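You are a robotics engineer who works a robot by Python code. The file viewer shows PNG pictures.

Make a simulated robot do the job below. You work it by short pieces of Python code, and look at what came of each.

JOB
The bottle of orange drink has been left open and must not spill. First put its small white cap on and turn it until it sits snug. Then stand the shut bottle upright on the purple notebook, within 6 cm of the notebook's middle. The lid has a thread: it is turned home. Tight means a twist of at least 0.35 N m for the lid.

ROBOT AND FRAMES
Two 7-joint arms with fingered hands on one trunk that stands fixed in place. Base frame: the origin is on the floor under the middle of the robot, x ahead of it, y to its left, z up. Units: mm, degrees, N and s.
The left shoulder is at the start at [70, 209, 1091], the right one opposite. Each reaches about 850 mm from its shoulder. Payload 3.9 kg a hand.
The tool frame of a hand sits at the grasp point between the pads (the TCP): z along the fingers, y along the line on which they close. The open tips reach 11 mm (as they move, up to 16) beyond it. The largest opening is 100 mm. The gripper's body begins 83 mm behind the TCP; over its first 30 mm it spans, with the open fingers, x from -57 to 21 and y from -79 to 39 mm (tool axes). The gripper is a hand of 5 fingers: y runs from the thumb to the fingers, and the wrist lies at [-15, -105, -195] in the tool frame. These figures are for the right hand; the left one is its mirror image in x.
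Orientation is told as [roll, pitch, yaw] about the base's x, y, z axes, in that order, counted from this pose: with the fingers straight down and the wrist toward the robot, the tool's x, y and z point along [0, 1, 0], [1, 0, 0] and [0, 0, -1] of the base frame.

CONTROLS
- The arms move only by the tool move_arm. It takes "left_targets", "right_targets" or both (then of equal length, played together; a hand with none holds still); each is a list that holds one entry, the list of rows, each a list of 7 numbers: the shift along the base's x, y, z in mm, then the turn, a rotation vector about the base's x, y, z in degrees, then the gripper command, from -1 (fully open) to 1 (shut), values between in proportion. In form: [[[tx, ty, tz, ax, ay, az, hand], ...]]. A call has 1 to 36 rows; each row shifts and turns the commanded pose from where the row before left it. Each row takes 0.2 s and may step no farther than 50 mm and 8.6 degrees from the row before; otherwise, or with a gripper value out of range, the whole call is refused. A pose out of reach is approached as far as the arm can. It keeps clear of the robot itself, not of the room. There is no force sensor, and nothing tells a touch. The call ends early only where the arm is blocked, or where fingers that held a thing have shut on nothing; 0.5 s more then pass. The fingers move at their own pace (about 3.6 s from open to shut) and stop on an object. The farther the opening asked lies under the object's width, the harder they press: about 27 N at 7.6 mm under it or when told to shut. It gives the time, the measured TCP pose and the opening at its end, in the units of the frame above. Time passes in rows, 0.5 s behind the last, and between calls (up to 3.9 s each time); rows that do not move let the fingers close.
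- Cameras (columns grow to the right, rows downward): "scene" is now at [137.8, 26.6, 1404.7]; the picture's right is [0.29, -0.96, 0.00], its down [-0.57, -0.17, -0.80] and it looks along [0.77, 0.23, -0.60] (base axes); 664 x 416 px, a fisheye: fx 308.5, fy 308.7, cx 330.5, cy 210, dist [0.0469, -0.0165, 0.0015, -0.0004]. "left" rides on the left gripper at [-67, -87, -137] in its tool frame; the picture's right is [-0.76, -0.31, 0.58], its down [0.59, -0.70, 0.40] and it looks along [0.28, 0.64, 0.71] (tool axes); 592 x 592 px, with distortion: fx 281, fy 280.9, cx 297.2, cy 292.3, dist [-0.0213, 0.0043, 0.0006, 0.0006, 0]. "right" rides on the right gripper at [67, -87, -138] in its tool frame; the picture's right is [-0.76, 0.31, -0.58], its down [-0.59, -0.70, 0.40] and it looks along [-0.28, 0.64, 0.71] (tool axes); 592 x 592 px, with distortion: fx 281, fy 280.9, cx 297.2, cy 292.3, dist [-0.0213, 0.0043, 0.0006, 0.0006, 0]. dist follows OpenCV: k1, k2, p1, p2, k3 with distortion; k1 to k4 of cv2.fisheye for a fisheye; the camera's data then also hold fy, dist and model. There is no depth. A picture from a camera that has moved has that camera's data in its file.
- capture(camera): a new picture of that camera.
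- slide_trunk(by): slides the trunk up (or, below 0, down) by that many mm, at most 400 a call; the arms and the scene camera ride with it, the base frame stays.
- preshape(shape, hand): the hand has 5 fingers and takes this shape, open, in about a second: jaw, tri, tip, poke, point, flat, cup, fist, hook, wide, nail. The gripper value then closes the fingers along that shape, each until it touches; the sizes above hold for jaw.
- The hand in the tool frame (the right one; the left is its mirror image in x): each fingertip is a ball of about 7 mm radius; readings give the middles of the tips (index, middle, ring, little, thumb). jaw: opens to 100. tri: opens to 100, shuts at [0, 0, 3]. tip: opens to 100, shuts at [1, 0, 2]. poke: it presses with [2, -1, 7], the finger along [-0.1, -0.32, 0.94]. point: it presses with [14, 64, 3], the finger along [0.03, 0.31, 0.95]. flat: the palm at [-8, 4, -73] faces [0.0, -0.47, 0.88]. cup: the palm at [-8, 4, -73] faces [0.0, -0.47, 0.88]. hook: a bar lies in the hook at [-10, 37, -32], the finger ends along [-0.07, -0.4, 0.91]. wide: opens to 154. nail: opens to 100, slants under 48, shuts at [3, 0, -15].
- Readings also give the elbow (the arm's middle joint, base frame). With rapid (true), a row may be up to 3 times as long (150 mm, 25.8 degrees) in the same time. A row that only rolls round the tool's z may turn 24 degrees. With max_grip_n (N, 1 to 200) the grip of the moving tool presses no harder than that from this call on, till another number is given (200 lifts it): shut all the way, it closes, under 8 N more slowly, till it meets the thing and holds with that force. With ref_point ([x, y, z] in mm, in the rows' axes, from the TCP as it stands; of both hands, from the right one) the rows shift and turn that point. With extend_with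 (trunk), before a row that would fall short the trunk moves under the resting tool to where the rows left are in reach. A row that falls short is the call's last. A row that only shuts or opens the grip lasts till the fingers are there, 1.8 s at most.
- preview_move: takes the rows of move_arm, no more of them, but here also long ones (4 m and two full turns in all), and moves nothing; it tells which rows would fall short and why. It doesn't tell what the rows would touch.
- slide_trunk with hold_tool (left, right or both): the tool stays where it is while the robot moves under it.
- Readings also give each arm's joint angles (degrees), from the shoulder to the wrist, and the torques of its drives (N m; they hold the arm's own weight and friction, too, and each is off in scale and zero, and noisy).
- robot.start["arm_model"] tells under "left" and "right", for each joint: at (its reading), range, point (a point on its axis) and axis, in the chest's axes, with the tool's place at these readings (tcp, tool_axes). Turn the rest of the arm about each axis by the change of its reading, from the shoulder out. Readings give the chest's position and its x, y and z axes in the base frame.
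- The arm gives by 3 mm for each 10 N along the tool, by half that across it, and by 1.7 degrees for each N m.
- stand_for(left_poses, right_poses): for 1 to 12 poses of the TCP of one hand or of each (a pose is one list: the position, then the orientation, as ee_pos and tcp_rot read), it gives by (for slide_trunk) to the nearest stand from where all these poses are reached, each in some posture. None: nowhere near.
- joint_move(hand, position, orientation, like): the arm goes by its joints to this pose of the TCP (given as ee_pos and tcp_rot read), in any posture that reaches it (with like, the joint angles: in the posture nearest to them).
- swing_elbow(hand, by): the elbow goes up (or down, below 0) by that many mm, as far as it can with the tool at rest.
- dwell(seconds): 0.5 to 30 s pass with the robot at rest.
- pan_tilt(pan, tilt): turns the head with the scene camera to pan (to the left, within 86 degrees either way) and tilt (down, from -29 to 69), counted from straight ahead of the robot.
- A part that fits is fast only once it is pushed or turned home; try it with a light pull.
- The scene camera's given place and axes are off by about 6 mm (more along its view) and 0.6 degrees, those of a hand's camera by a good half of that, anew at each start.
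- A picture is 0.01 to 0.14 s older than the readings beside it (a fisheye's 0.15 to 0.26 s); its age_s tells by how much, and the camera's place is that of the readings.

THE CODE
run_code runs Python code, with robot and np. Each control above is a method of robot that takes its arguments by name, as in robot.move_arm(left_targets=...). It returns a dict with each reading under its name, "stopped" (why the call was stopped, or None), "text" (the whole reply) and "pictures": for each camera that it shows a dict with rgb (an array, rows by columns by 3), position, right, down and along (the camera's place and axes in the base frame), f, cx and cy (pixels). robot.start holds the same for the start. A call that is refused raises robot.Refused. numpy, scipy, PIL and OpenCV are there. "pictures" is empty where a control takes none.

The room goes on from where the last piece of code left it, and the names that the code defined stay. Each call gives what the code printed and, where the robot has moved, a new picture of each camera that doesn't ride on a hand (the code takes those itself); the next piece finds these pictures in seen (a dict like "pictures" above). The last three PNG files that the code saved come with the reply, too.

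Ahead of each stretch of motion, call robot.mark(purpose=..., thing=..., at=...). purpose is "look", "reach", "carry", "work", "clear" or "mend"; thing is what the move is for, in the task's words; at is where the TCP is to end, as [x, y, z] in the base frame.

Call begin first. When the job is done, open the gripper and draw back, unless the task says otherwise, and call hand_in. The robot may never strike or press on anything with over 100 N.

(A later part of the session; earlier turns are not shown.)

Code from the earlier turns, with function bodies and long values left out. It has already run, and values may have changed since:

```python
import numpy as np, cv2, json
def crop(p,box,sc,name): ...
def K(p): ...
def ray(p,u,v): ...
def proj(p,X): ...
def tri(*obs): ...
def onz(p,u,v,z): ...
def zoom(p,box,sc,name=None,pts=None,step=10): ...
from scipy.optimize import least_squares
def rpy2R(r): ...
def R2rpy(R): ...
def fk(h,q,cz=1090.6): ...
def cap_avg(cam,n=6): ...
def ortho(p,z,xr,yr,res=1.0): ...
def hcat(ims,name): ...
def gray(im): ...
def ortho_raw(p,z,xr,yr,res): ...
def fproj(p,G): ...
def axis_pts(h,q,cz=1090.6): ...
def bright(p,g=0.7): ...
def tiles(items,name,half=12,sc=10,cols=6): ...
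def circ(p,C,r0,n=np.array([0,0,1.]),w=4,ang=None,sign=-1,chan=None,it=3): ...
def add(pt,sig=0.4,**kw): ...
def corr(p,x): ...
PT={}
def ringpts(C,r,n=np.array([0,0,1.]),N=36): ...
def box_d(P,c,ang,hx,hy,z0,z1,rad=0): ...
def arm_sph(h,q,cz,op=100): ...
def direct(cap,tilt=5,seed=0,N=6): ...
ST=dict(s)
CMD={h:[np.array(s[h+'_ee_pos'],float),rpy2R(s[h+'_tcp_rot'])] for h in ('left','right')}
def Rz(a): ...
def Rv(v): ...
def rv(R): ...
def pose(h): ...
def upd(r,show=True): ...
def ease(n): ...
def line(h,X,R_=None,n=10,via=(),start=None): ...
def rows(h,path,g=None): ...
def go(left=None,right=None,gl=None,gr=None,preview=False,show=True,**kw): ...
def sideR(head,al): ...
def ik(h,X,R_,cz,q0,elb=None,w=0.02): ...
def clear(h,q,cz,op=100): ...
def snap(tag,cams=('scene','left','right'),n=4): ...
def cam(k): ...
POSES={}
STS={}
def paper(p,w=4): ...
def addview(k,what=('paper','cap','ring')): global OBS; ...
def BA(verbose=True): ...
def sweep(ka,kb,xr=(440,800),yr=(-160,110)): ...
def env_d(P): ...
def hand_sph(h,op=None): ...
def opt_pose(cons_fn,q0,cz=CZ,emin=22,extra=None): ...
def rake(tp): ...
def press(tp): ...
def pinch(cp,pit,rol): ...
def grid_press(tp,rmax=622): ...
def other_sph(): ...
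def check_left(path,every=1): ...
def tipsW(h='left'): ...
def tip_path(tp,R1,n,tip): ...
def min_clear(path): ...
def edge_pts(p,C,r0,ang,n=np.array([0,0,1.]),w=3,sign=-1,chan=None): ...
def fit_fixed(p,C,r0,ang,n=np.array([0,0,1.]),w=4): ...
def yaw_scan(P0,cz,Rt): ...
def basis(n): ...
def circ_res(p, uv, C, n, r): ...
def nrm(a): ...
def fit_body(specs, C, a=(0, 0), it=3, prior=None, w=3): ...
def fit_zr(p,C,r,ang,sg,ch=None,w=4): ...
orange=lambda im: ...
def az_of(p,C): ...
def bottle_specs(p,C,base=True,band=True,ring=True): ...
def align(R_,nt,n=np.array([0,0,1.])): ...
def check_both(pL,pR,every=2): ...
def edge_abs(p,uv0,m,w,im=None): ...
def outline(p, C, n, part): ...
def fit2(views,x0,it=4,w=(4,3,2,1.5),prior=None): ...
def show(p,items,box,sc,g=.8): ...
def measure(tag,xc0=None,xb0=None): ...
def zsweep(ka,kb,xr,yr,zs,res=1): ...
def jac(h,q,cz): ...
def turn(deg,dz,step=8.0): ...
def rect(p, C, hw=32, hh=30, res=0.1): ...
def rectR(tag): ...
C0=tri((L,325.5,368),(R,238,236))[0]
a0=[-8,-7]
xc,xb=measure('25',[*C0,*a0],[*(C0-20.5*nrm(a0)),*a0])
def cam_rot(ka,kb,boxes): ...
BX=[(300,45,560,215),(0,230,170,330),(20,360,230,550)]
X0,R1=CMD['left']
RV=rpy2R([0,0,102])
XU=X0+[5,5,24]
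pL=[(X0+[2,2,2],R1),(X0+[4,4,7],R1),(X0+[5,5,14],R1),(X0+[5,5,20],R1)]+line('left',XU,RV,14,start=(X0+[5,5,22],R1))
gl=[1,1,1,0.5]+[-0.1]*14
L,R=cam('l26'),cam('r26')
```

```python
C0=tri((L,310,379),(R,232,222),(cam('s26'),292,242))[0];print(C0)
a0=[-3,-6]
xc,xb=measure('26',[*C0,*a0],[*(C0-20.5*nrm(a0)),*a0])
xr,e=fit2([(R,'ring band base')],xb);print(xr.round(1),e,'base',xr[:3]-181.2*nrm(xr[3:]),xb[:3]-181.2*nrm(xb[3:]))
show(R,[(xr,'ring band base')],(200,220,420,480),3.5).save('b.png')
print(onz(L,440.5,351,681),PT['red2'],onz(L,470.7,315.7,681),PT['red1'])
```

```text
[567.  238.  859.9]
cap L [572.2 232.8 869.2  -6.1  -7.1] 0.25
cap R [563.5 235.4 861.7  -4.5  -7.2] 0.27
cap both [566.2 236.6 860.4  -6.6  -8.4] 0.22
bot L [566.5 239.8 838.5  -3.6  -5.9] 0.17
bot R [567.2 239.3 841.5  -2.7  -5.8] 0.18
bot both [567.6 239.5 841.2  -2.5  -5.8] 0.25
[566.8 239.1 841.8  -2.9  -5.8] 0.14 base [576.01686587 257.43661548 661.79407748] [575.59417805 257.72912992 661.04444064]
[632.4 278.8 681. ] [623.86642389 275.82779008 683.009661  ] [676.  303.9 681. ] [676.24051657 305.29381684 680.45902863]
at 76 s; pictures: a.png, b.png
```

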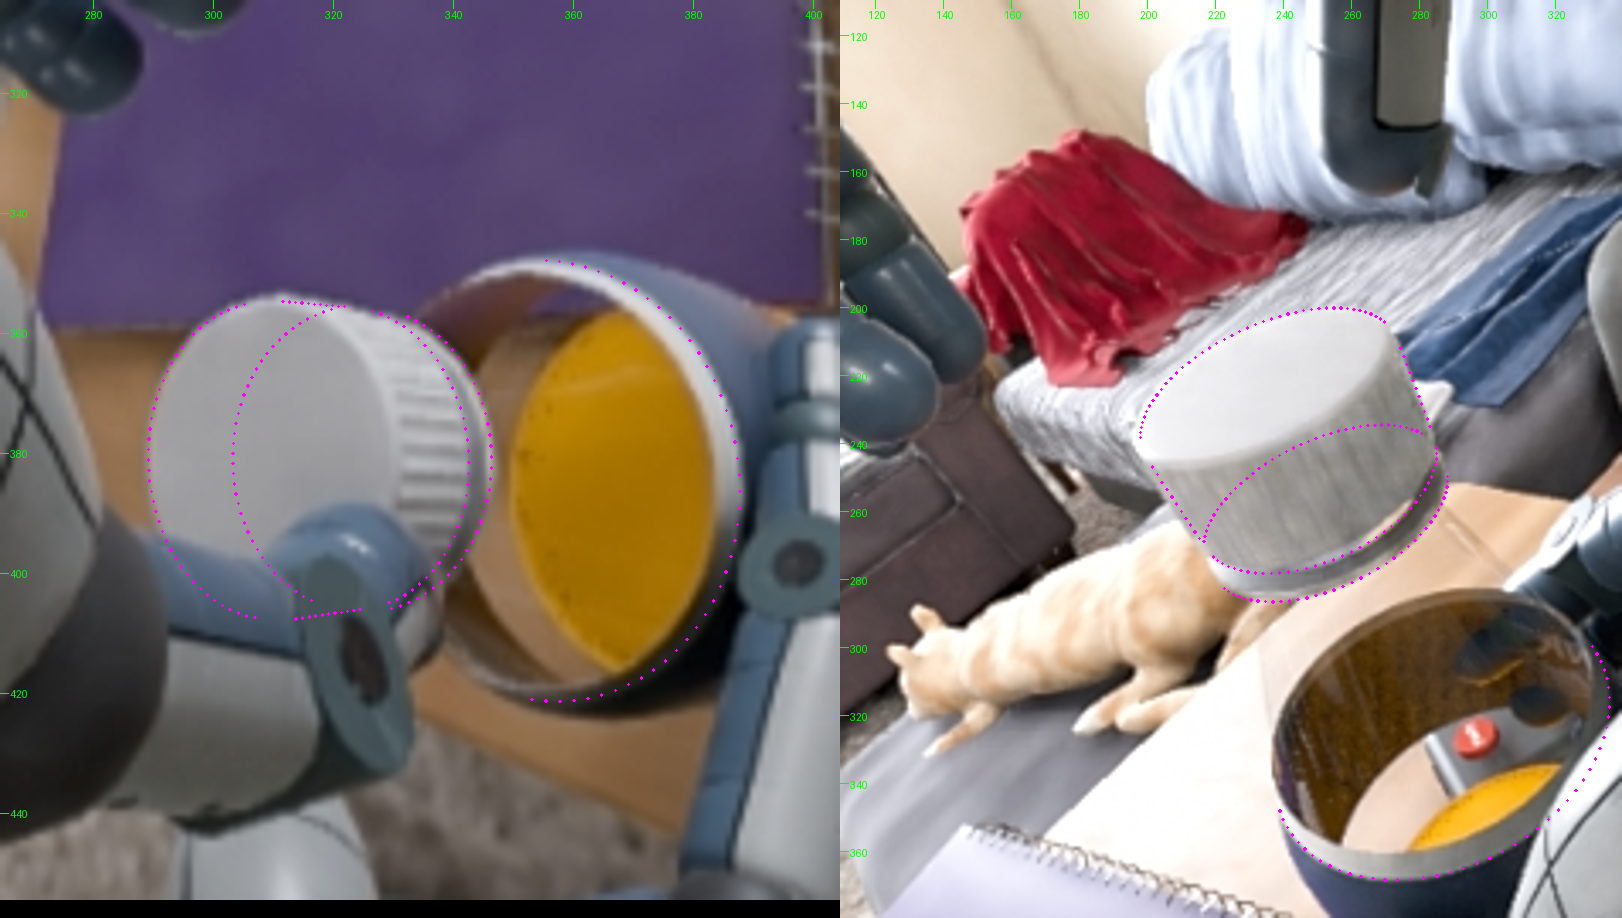

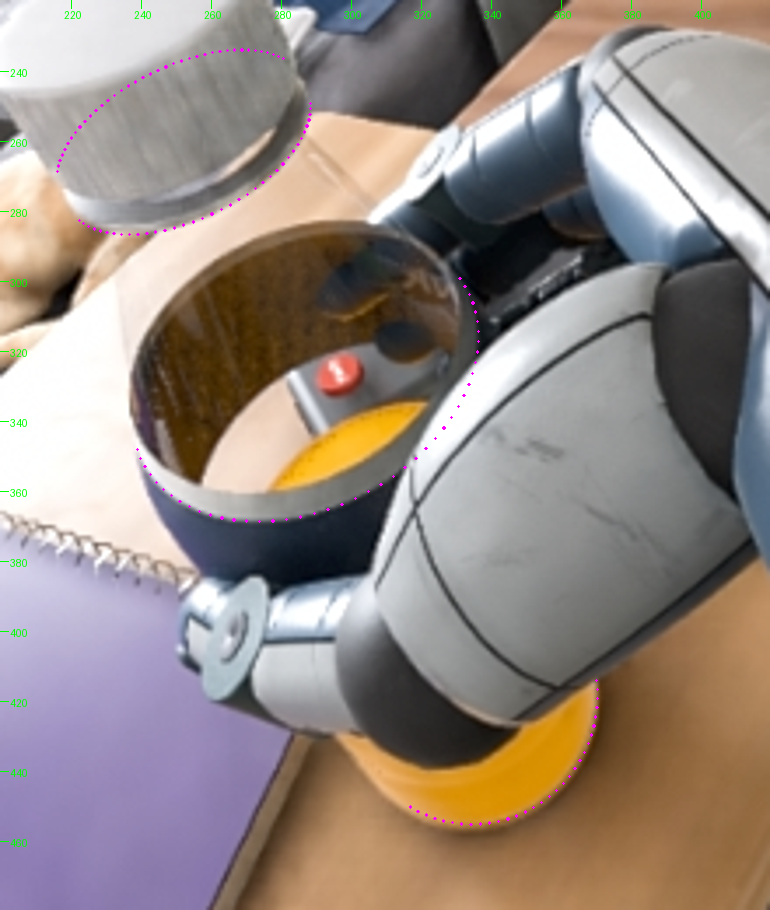

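```python
Y,S_=pose('right');n=nrm([-2.2,-5.8]);mid=xr[:3]-75*nrm(xr[3:]);AXT=S_.T@n;RINGT=S_.T@(mid+75*n-Y);BOT=RINGT-181.2*AXT
Yc,Sc=CMD['right'];S1=align(Sc,AXT);B0=Yc+Sc@BOT;B1=np.array([569.,248.,656.3]);print(B0,R2rpy(S1))
v=rv(S1@Sc.T);pR=[]
for t,z in ((0,B0[2]+2),(0.08,B0[2]+4),(.3,B0[2]+4),(.6,663.5),(.87,662),(1,660),(1,658),(1,B1[2])):
    St=Rv(v*t)@Sc;B=B0+(B1-B0)*t;B[2]=z;pR.append((B-St@BOT,St))
robot.mark(purpose='mend',thing='bottle of orange drink',at=[float(a) for a in pR[-1][0]])
go(right=pR)
snap('27',n=6);print(ST['right_fingertips'])
xc,xb=measure('27',[570,248,860,0,0],[570,248,839.5,0,0])
xr,e=fit2([(cam('r27'),'ring band base')],xb);print(xr.round(1),e,'base',xr[:3]-181.2*nrm(xr[3:]))
hcat([rect(cam('r22'),np.array([570.7,246.2,850.])),rect(cam('r27'),np.array([xb[0],xb[1],850.]))],'b.png')
```

```text
[573.04740382 257.69213224 660.90350203] [ 55.21232014   0.56433538 -10.02208553]
t 78.4 stopped None chest [-1.5, -0.0, 980.9]
left [577.0, 251.3, 881.2] [0.1, 0.0, 101.9] open 56.6 err [-1.5 -1.1  1. ] [-0.02  0.1  -0.1 ] 
  q [142.5, -8.8, 0.6, 76.7, -0.6, -94.5, 144.6] tau [17.84, 0.59, -1.35, -5.36, -0.92, -0.46, 0.13] elbow [267.6, 162.5, 1189.7]
right [570.6, 252.1, 770.2] [55.5, 0.4, -10.1] open 48.2 err [-0.1  1.5  3.9] [ 0.25 -0.21 -0.08] 
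  q [116.9, -12.1, 42.7, 86.6, 10.4, 35.2, 10.3] tau [11.82, 2.55, 2.65, -3.34, -0.17, 0.09, -0.16] elbow [327.3, -128.0, 1087.8]
[[5.7, 34.7, 3.9], [-10.7, 35.4, 3.7], [-27.4, 35.2, 0.0], [-43.1, 30.3, -11.8], [2.6, -34.7, 3.8]]
cap L [570.5 248.6 859.8  -0.8   1.7] 0.16
cap R [566.7 247.  860.7  -2.1  -2.3] 0.25
cap both [569.7 248.1 859.1  -3.6  -3.7] 0.36
bot L [571.8 247.1 843.9   0.8  -0.5] 0.15
bot R [569.1 248.8 840.4   0.1   0.1] 0.19
bot both [570.2 249.2 839.4   0.4   0.2] 0.33
[569.1 248.8 840.4   0.1   0.1] 0.18 base [568.90154853 248.43621303 659.17447197]
at 78 s; pictures: scene, a.png, b.png
```

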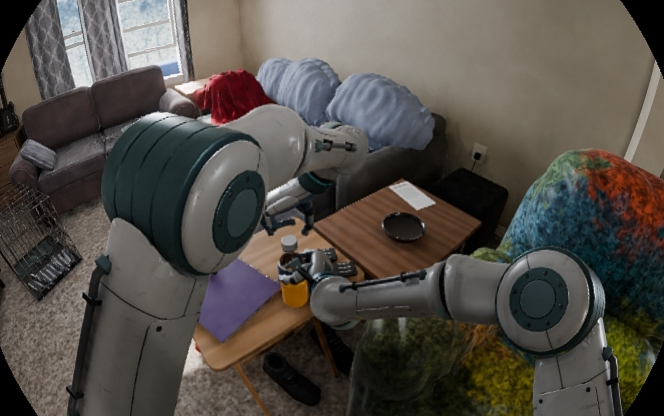

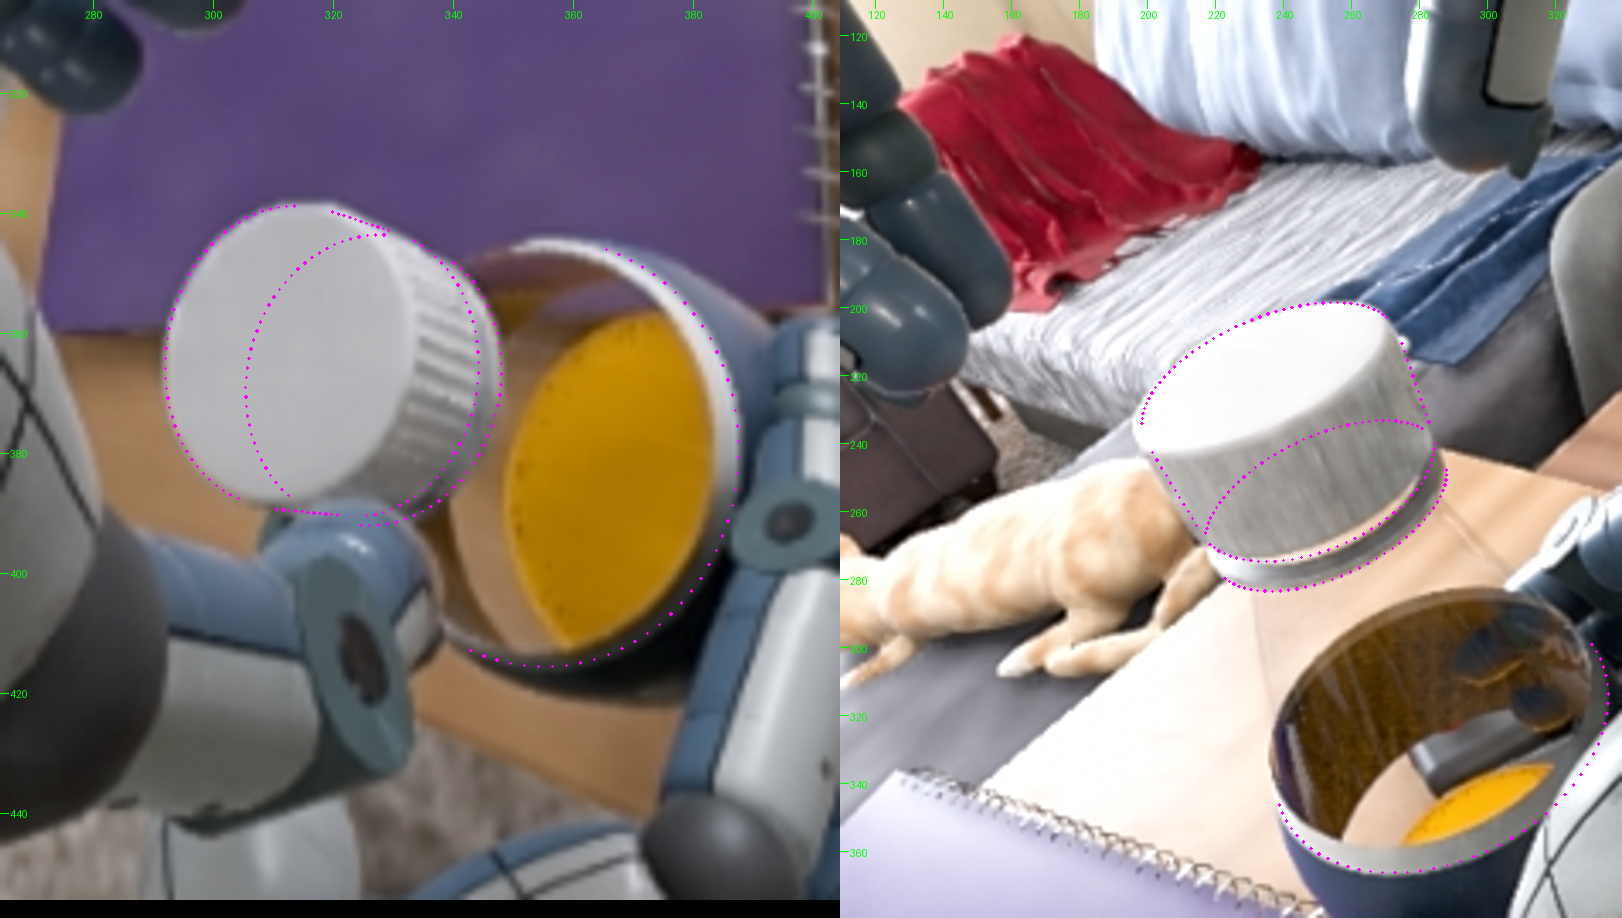

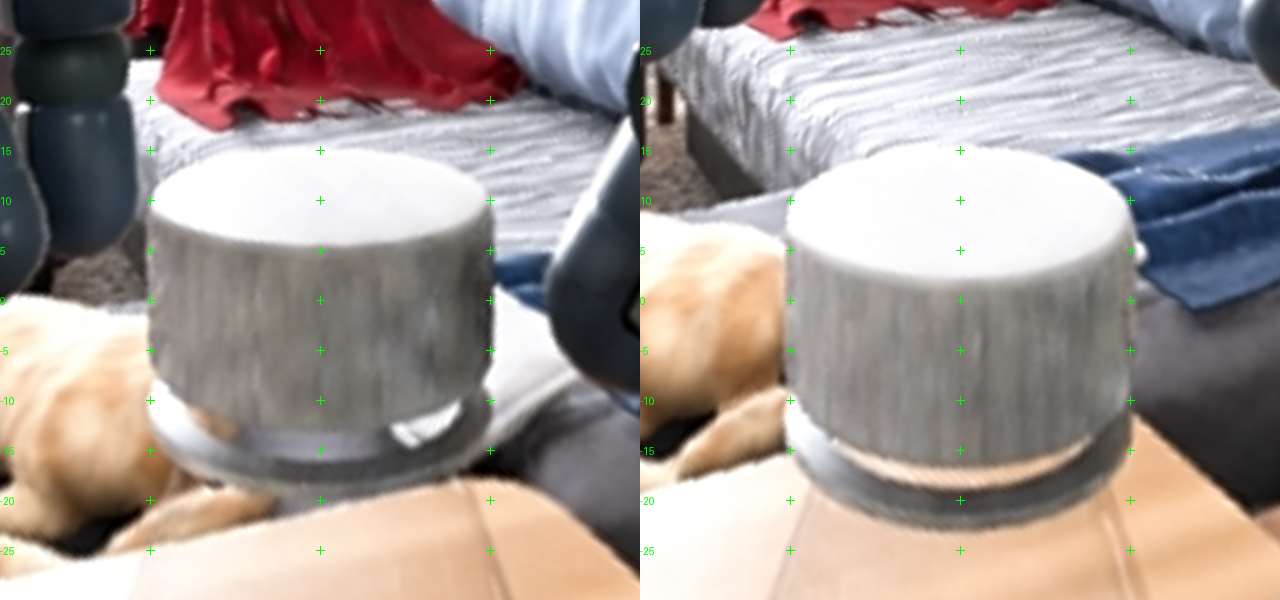

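```python
RV=rpy2R([0,-2,103]);CT=np.array([1,-2.3,3.0]);A1=np.array([571.0,250.3,851.8])
X1=A1-RV@CT
pL=line('left',X1,RV,6)
robot.mark(purpose='reach',thing='small white cap',at=[float(a) for a in X1])
go(pL,gl=0.0)
snap('28',('left','right'),n=6);T=tipsW();print(ST['left_fingertips'],T.round(1),np.linalg.norm(T[:,:2]-[569.8,248.8],axis=1).round(1))
xc,e=fit2([(cam('l28'),'cap')],[569.8,248.8,860,0,0],prior=lambda x:np.array([x[2]-860,x[3],x[4]])*10);X,R_=pose('left');print(xc.round(1),R_.T@(xc[:3]-[0,0,8]-X))
hcat([show(cam('l28'),[(xc,'cap')],(265,305,365,405),6),rect(cam('r28'),np.array([569.8,248.8,850.]))],'a.png')
```

```text
t 80.0 stopped None chest [-0.4, 0.2, 979.8]
left [571.1, 251.1, 855.1] [0.2, -1.8, 102.5] open 50.6 err [-0.4 -1.6  0.2] [-0.24  0.15 -0.49] 
  q [141.2, -9.8, 0.8, 79.5, -2.7, -92.1, 147.0] tau [18.07, 1.42, -1.68, -5.27, -1.06, -0.43, 0.07] elbow [268.7, 159.4, 1181.7]
right [570.6, 251.9, 770.2] [55.5, 0.4, -10.1] open 48.2 err [-0.1  1.3  3.9] [ 0.25 -0.21 -0.08] 
  q [117.0, -12.1, 42.7, 86.7, 10.5, 35.1, 10.3] tau [12.33, 2.24, 3.0, -4.0, -0.11, 0.07, -0.14] elbow [327.3, -128.0, 1087.8]
[[-9.5, 32.6, 4.1], [7.7, 32.2, 3.8], [24.1, -17.1, -41.2], [33.6, -16.0, -48.7], [0.1, -33.4, 2.1]] [[573.3 285.1 852. ]
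 [556.6 281.  852.3]
 [551.7 228.  895.8]
 [542.3 226.8 903.4]
 [578.2 218.5 852. ]] [36.5 34.8 27.6 35.3 31.4]
[569.4 249.8 860.   -0.    0. ] [ 1.92482371 -1.03452136  3.07793604]
at 80 s; pictures: scene, a.png
```

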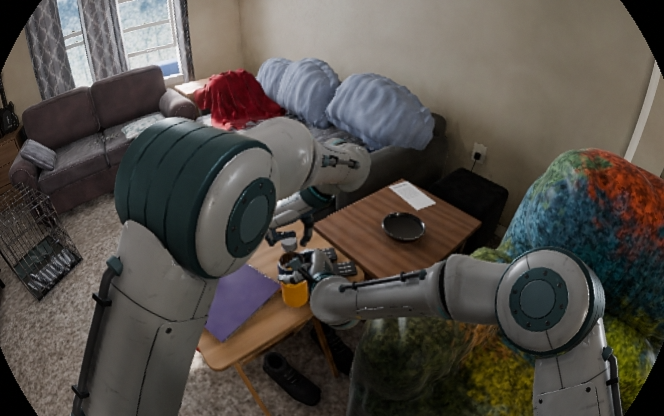

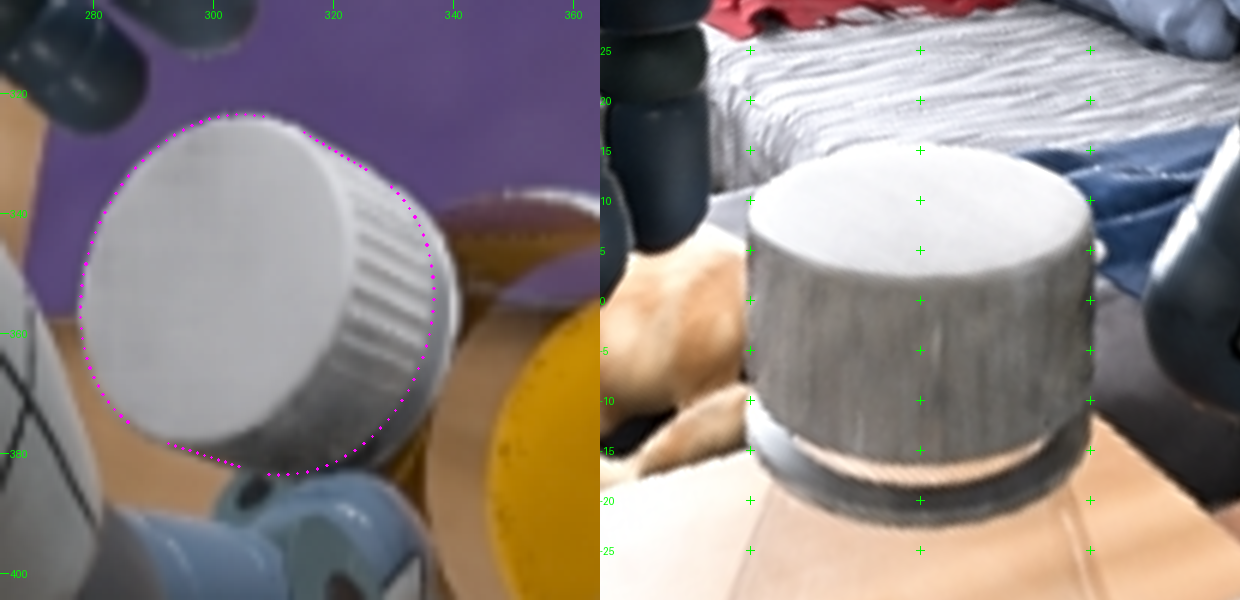

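```python
X0,R1=CMD['left'];X1=X0+[-0.6,0,0]
robot.mark(purpose='work',thing='small white cap',at=[float(a) for a in X1])
go([(X1,R1)]*7,gl=[0]+[1]*6,max_grip_n=45)
snap('29',('left','right'),n=6);T=tipsW();print(ST['left_fingertips'],T.round(1))
BX=[(300,20,560,190),(0,215,170,310),(20,340,230,550)]
print(cam_rot('r28','r29',BX))
hcat([zoom(bright(cam('l23'),.7),(265,305,365,405),6),zoom(bright(cam('l29'),.7),(265,305,365,405),6),rect(cam('r29'),np.array([569.8,248.8,850.]))],'a.png')
```

```text
t 83.0 stopped None chest [-0.4, 0.2, 979.8]
left [571.1, 251.2, 855.1] [0.0, -2.2, 102.5] open 19.5 err [ 0.2 -1.5  0.2] [ 0.2   0.04 -0.5 ] 
  q [141.1, -10.1, 0.7, 79.5, -2.9, -92.0, 147.0] tau [18.95, 1.41, -1.57, -4.69, -1.01, -0.73, 0.13] elbow [271.0, 158.8, 1181.4]
right [570.9, 251.5, 770.2] [55.4, 0.4, -9.9] open 48.2 err [0.2 0.9 3.9] [ 0.16 -0.19  0.12] 
  q [117.1, -12.0, 42.8, 86.8, 10.4, 34.9, 10.3] tau [12.16, 3.27, 1.66, -4.12, -0.1, 0.27, -0.17] elbow [327.3, -128.0, 1087.8]
[[-3.7, 16.1, 3.8], [14.5, 13.5, 3.4], [23.3, -20.2, -54.6], [32.0, -16.6, -62.7], [1.5, -25.3, 2.8]] [[571.2 267.9 851.9]
 [554.  261.4 852.2]
 [553.2 224.4 908.9]
 [544.  225.7 917.1]
 [575.1 226.3 851.3]]
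(array([ 0.01 ,  0.08 ,  0.207, -0.892,  0.579,  0.245]), np.float64(0.075), np.int64(200))
at 83 s; pictures: scene, a.png
```

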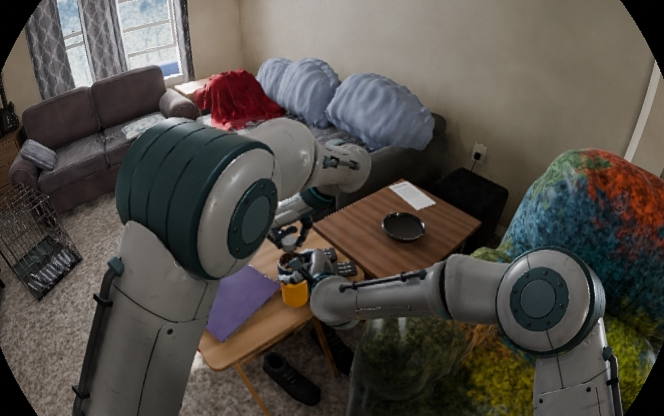

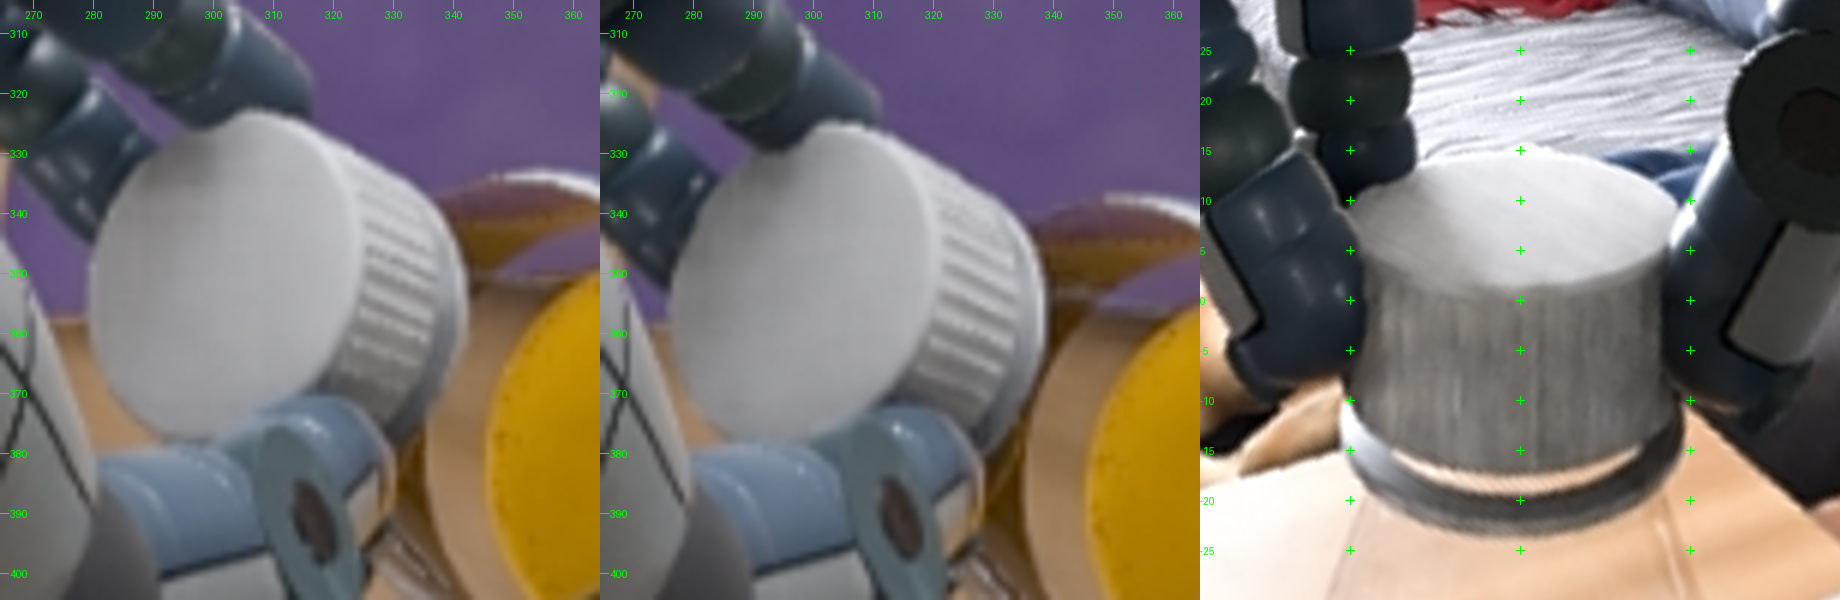

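```python
CT=np.array([2.5,-3,3.])
def wrench(h,ta,tb):
    A,B=STS[ta],STS[tb];d=np.array(B[h+'_joint torques'])-A[h+'_joint torques'];J=jac(h,B[h+'_joint angles'],980)
    W=1/np.array([.7,.7,.5,.4,.15,.12,.06]);M=np.vstack([J.T*W[:,None],np.diag([1/5,1/5,1/5,1/.15,1/.15,1/3])])
    return np.linalg.lstsq(M,np.append(d*W,np.zeros(6)),rcond=None)[0].round(2)
def twist(deg,tag,shift=(0,0,0)):
    X0,R1=CMD['left'];A=X0+R1@CT
    go([(A+np.array(shift)*t-Rz(deg*t)@R1@CT,Rz(deg*t)@R1) for t in (.35,.7,1)])
    snap(tag,('left','right'),n=6);print(ST['left_fingertips'],ST['right_fingertips'])
    print('right wrist give',cam_rot('r28','r'+tag,BX));print('wrench L',wrench('left','28',tag),'R',wrench('right','28',tag))
    hcat([zoom(bright(cam('l'+tag),.7),(265,305,385,405),6),rect(cam('r'+tag),np.array([569.8,248.8,850.]))],'a.png')
twist(-8,'30')
```

```text
t 84.1 stopped None chest [-0.7, 0.2, 979.9]
left [570.0, 251.1, 855.7] [0.0, -2.2, 95.0] open 19.2 err [-1.3 -1.3  0.8] [ 0.2   0.02 -0.  ] 
  q [144.0, -9.4, 2.2, 84.1, -8.9, -85.4, 140.9] tau [16.74, 0.15, -1.01, -5.33, -0.87, -0.33, 0.04] elbow [260.9, 158.3, 1192.7]
right [571.5, 249.3, 768.9] [55.6, 0.4, -10.3] open 48.2 err [ 0.8 -1.3  2.6] [ 0.35 -0.23 -0.28] 
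  q [117.0, -12.1, 42.7, 86.6, 10.8, 35.1, 10.3] tau [12.87, 1.51, 2.71, -3.03, -0.26, -0.15, -0.37] elbow [327.3, -128.0, 1087.8]
[[-7.3, 15.7, 4.0], [8.3, 12.7, 3.1], [22.8, -19.1, -54.7], [31.6, -17.0, -63.6], [-1.5, -24.6, 2.9]] [[5.7, 34.7, 3.9], [-10.7, 35.4, 3.7], [-27.4, 35.2, 0.0], [-43.1, 30.3, -11.8], [0.1, -34.7, 3.9]]
right wrist give (array([ 0.097,  0.131, -0.167,  0.396, -0.396,  0.398]), np.float64(0.083), np.int64(200))
wrench L [ 0.14 -1.22 -0.98  0.09  0.03 -0.01] R [-2.17 -2.34  0.67 -0.07 -0.08  0.2 ]
at 84 s; pictures: scene, a.png
```

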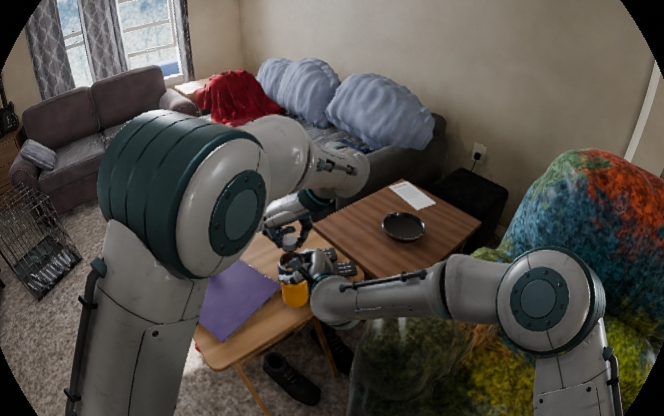

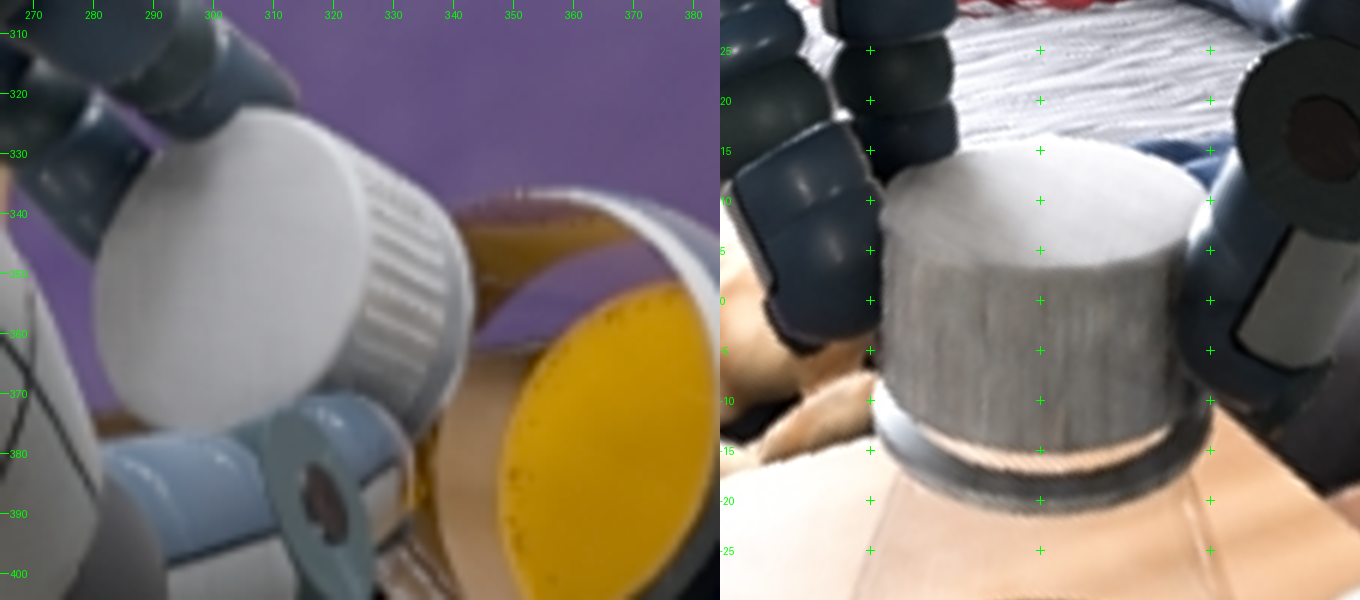

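```python
CT=np.array([1,-3,3.])
twist(-8,'31')
```

```text
t 85.1 stopped None chest [-1.6, -0.9, 981.1]
left [571.3, 249.8, 856.2] [0.0, -2.0, 87.8] open 18.6 err [-0.4 -2.4  1.3] [0.  0.  0.8] 
  q [146.4, -7.5, 4.1, 88.4, -15.8, -79.0, 135.9] tau [17.11, 0.85, -0.79, -5.24, -1.44, -0.16, -0.19] elbow [251.0, 169.3, 1203.0]
right [572.3, 250.4, 769.9] [55.5, 0.3, -10.8] open 48.0 err [ 1.6 -0.2  3.6] [ 0.24 -0.31 -0.78] 
  q [117.0, -12.4, 42.5, 86.5, 11.1, 35.7, 10.3] tau [12.63, 1.19, 3.4, -2.82, -0.45, -0.47, -0.43] elbow [328.4, -126.9, 1085.7]
[[-8.8, 14.6, 4.5], [8.3, 12.7, 3.1], [22.8, -19.1, -54.7], [31.6, -17.0, -63.6], [-4.1, -25.3, 2.6]] [[5.7, 34.7, 3.9], [-10.7, 35.4, 3.7], [-27.4, 35.2, 0.0], [-43.1, 30.3, -11.8], [1.9, -34.9, 3.9]]
right wrist give (array([ 0.085,  0.11 , -0.691,  1.092, -0.824,  0.191]), np.float64(0.082), np.int64(200))
wrench L [ 1.68  0.08 -1.81  0.09 -0.03 -0.43] R [-2.6  -1.54  0.82 -0.05 -0.05  0.41]
at 85 s; pictures: scene, a.png
```

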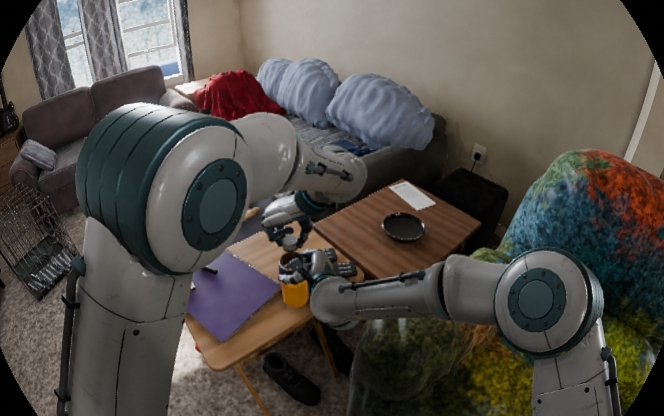

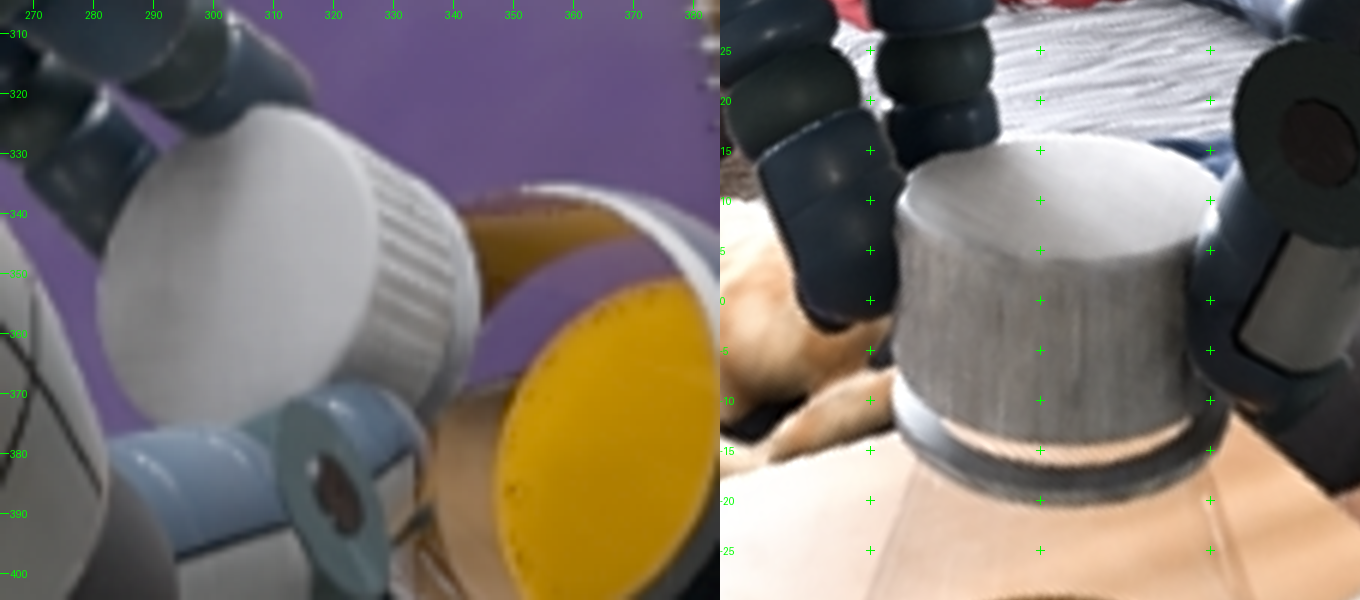

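```python
CT=np.array([0,-3,3.])
X0,R1=CMD['left'];A=X0+R1@CT
go([(A-Rz(-3*t)@R1@CT,Rz(-3*t)@R1) for t in (.35,.7,1,1,1)])
tag='32';snap(tag,n=6);print(ST['left_fingertips'],ST['right_fingertips'])
print('right wrist give',cam_rot('r28','r'+tag,BX));print('wrench L',wrench('left','28',tag),'R',wrench('right','28',tag))
hcat([zoom(bright(cam('l'+tag),.7),(265,305,385,405),6),rect(cam('r31'),np.array([569.8,248.8,850.])),rect(cam('r'+tag),np.array([569.8,248.8,850.]))],'a.png')
hcat([ortho(cam(k),670,(370,700),(270,650),0.6) for k in ('s1','r32','l28')],'b.png')
```

```text
t 86.2 stopped None chest [-1.5, -0.7, 981.1]
left [571.4, 249.6, 856.1] [-0.1, -2.0, 85.0] open 18.5 err [-0.5 -2.6  1.2] [-0.01 -0.1   1.  ] 
  q [147.4, -7.3, 4.4, 90.0, -18.0, -76.7, 134.1] tau [15.77, -0.13, -0.68, -5.46, -1.26, -0.26, -0.23] elbow [247.3, 171.0, 1206.5]
right [572.2, 250.4, 769.9] [55.5, 0.4, -11.0] open 48.0 err [ 1.5 -0.2  3.6] [ 0.25 -0.21 -0.98] 
  q [117.1, -12.6, 42.5, 86.6, 11.4, 35.8, 10.2] tau [12.94, 1.91, 3.36, -3.45, -0.55, -0.29, -0.35] elbow [328.3, -126.8, 1087.0]
[[-8.8, 14.6, 4.5], [10.0, 12.5, 2.9], [22.8, -19.1, -54.7], [31.6, -17.0, -63.6], [-4.1, -25.3, 2.6]] [[5.7, 34.7, 3.9], [-10.7, 35.4, 3.7], [-27.4, 35.2, 0.0], [-43.1, 30.3, -11.8], [1.9, -34.9, 3.9]]
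right wrist give (array([ 0.006,  0.142, -0.905,  1.087, -0.553,  0.151]), np.float64(0.086), np.int64(200))
wrench L [ 1.36 -0.52 -2.18  0.15  0.04 -0.39] R [-1.66 -1.51  1.56  0.   -0.03  0.46]
at 86 s; pictures: scene, a.png, b.png
```

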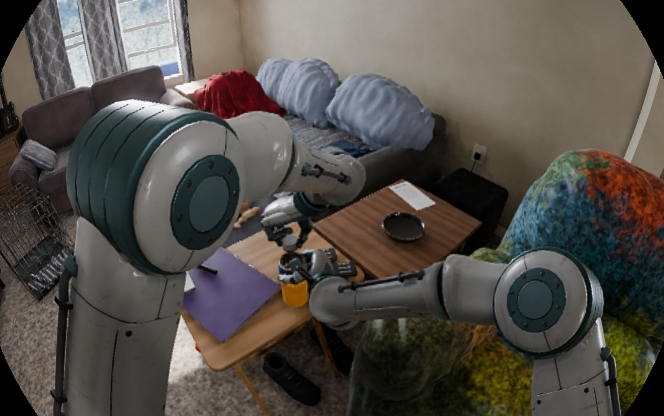

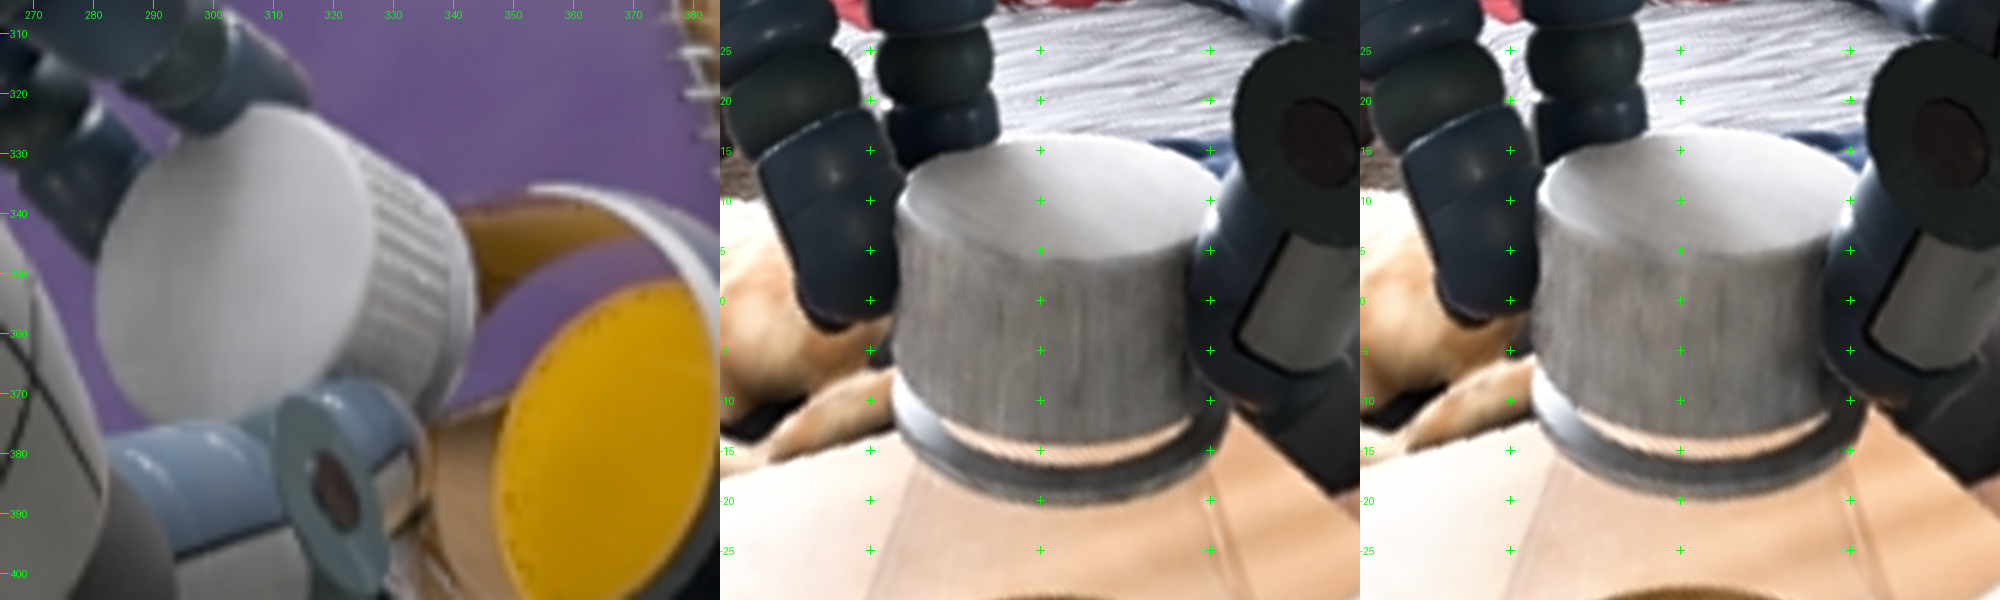

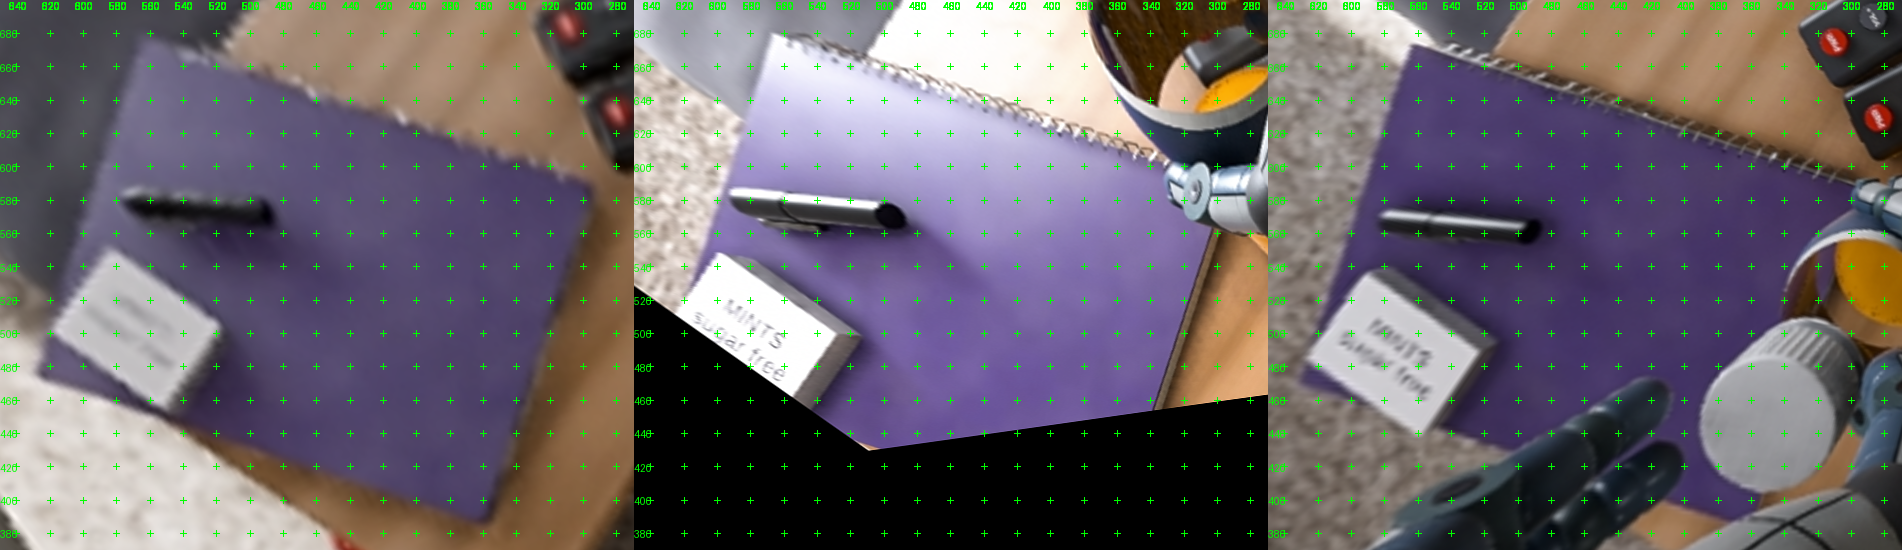

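```python
X0,R1=CMD['left'];A=X0+R1@CT
go([(A+np.array([-1,0.5,0])*t-Rz(10*t)@R1@CT,Rz(10*t)@R1) for t in (.25,.6,.85,1)],max_grip_n=20)
snap('33',('left','right'));print(ST['left_fingertips']);print('right wrist give',cam_rot('r28','r33',BX))
assert 16<ST['left_opening']<28
Y,S_=CMD['right'];YE=Y-190*Rz(80)[:,0]+[0,0,55]
robot.mark(purpose='clear',thing='bottle of orange drink',at=[float(a) for a in YE])
go(right=[(Y+[0,0,1.5],S_),(Y+[0,0,3],S_),(Y+[0,0,3],S_),(Y+[0,0,3],S_)],gr=[1,1,-0.9,-0.9])
snap('34');print(ST['left_fingertips'],ST['right_fingertips'])
xc,xb=measure('34',[570,248,860,0,0],[570,248,840,0,0])
```

```text
t 87.5 stopped None chest [-1.3, -0.7, 981.0]
left [570.1, 251.3, 855.8] [0.1, -2.2, 94.4] open 19.6 err [-0.3 -1.4  0.9] [0.19 0.11 0.4 ] 
  q [144.1, -9.5, 2.2, 84.6, -9.5, -84.6, 140.5] tau [17.37, 0.0, -1.55, -5.26, -1.14, -0.45, -0.15] elbow [261.1, 160.0, 1195.3]
right [571.8, 250.7, 769.9] [55.5, 0.4, -10.9] open 47.9 err [1.1 0.1 3.6] [ 0.25 -0.21 -0.88] 
  q [117.2, -12.5, 42.5, 86.6, 11.3, 35.7, 10.2] tau [12.44, 3.12, 3.08, -3.81, -0.55, -0.29, -0.34] elbow [326.4, -126.4, 1086.2]
[[-9.8, 15.7, 4.2], [8.1, 14.2, 4.2], [22.8, -19.1, -54.7], [31.6, -17.0, -63.6], [2.2, -25.0, 3.2]]
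right wrist give (array([-0.006,  0.143, -0.773,  0.719, -0.349,  0.143]), np.float64(0.083), np.int64(200))
t 89.2 stopped None chest [-0.1, -0.9, 980.8]
left [570.5, 251.4, 855.7] [0.2, -2.1, 93.8] open 19.7 err [ 0.1 -1.3  0.8] [ 0.09  0.21 -0.19] 
  q [144.3, -9.3, 2.3, 84.9, -9.9, -84.2, 140.0] tau [17.76, 1.33, -1.28, -5.11, -0.97, -0.38, 0.13] elbow [259.4, 160.5, 1197.2]
right [571.1, 251.8, 769.6] [55.4, 0.5, -10.1] open 96.6 err [0.4 1.2 0.3] [ 0.17 -0.1  -0.08] 
  q [117.0, -12.1, 42.6, 86.6, 10.6, 35.0, 10.3] tau [14.45, 2.89, 4.19, -5.39, -0.51, 0.42, -0.01] elbow [327.7, -127.8, 1086.6]
[[-9.3, 13.6, 3.8], [8.0, 14.5, 3.4], [22.8, -19.1, -54.7], [31.6, -17.0, -63.6], [4.0, -26.2, 2.9]] [[7.0, 53.4, 0.1], [-11.3, 54.4, 2.9], [-28.2, 55.0, -0.8], [-42.6, 52.4, -19.1], [0.0, -55.7, 2.9]]
cap L [572.  247.  860.2  -2.    0.9] 0.17
cap R [567.8 245.  860.4  -2.4  -1.4] 0.18
cap both [571.3 247.3 859.1  -2.3  -1.2] 0.3
bot L [572.1 246.9 841.3   0.3  -0.3] 0.17
bot R [570.5 246.5 839.9   0.5   0.2] 0.15
bot both [570.9 246.8 839.4   0.6   0.3] 0.33
at 89 s; pictures: scene, a.png
```

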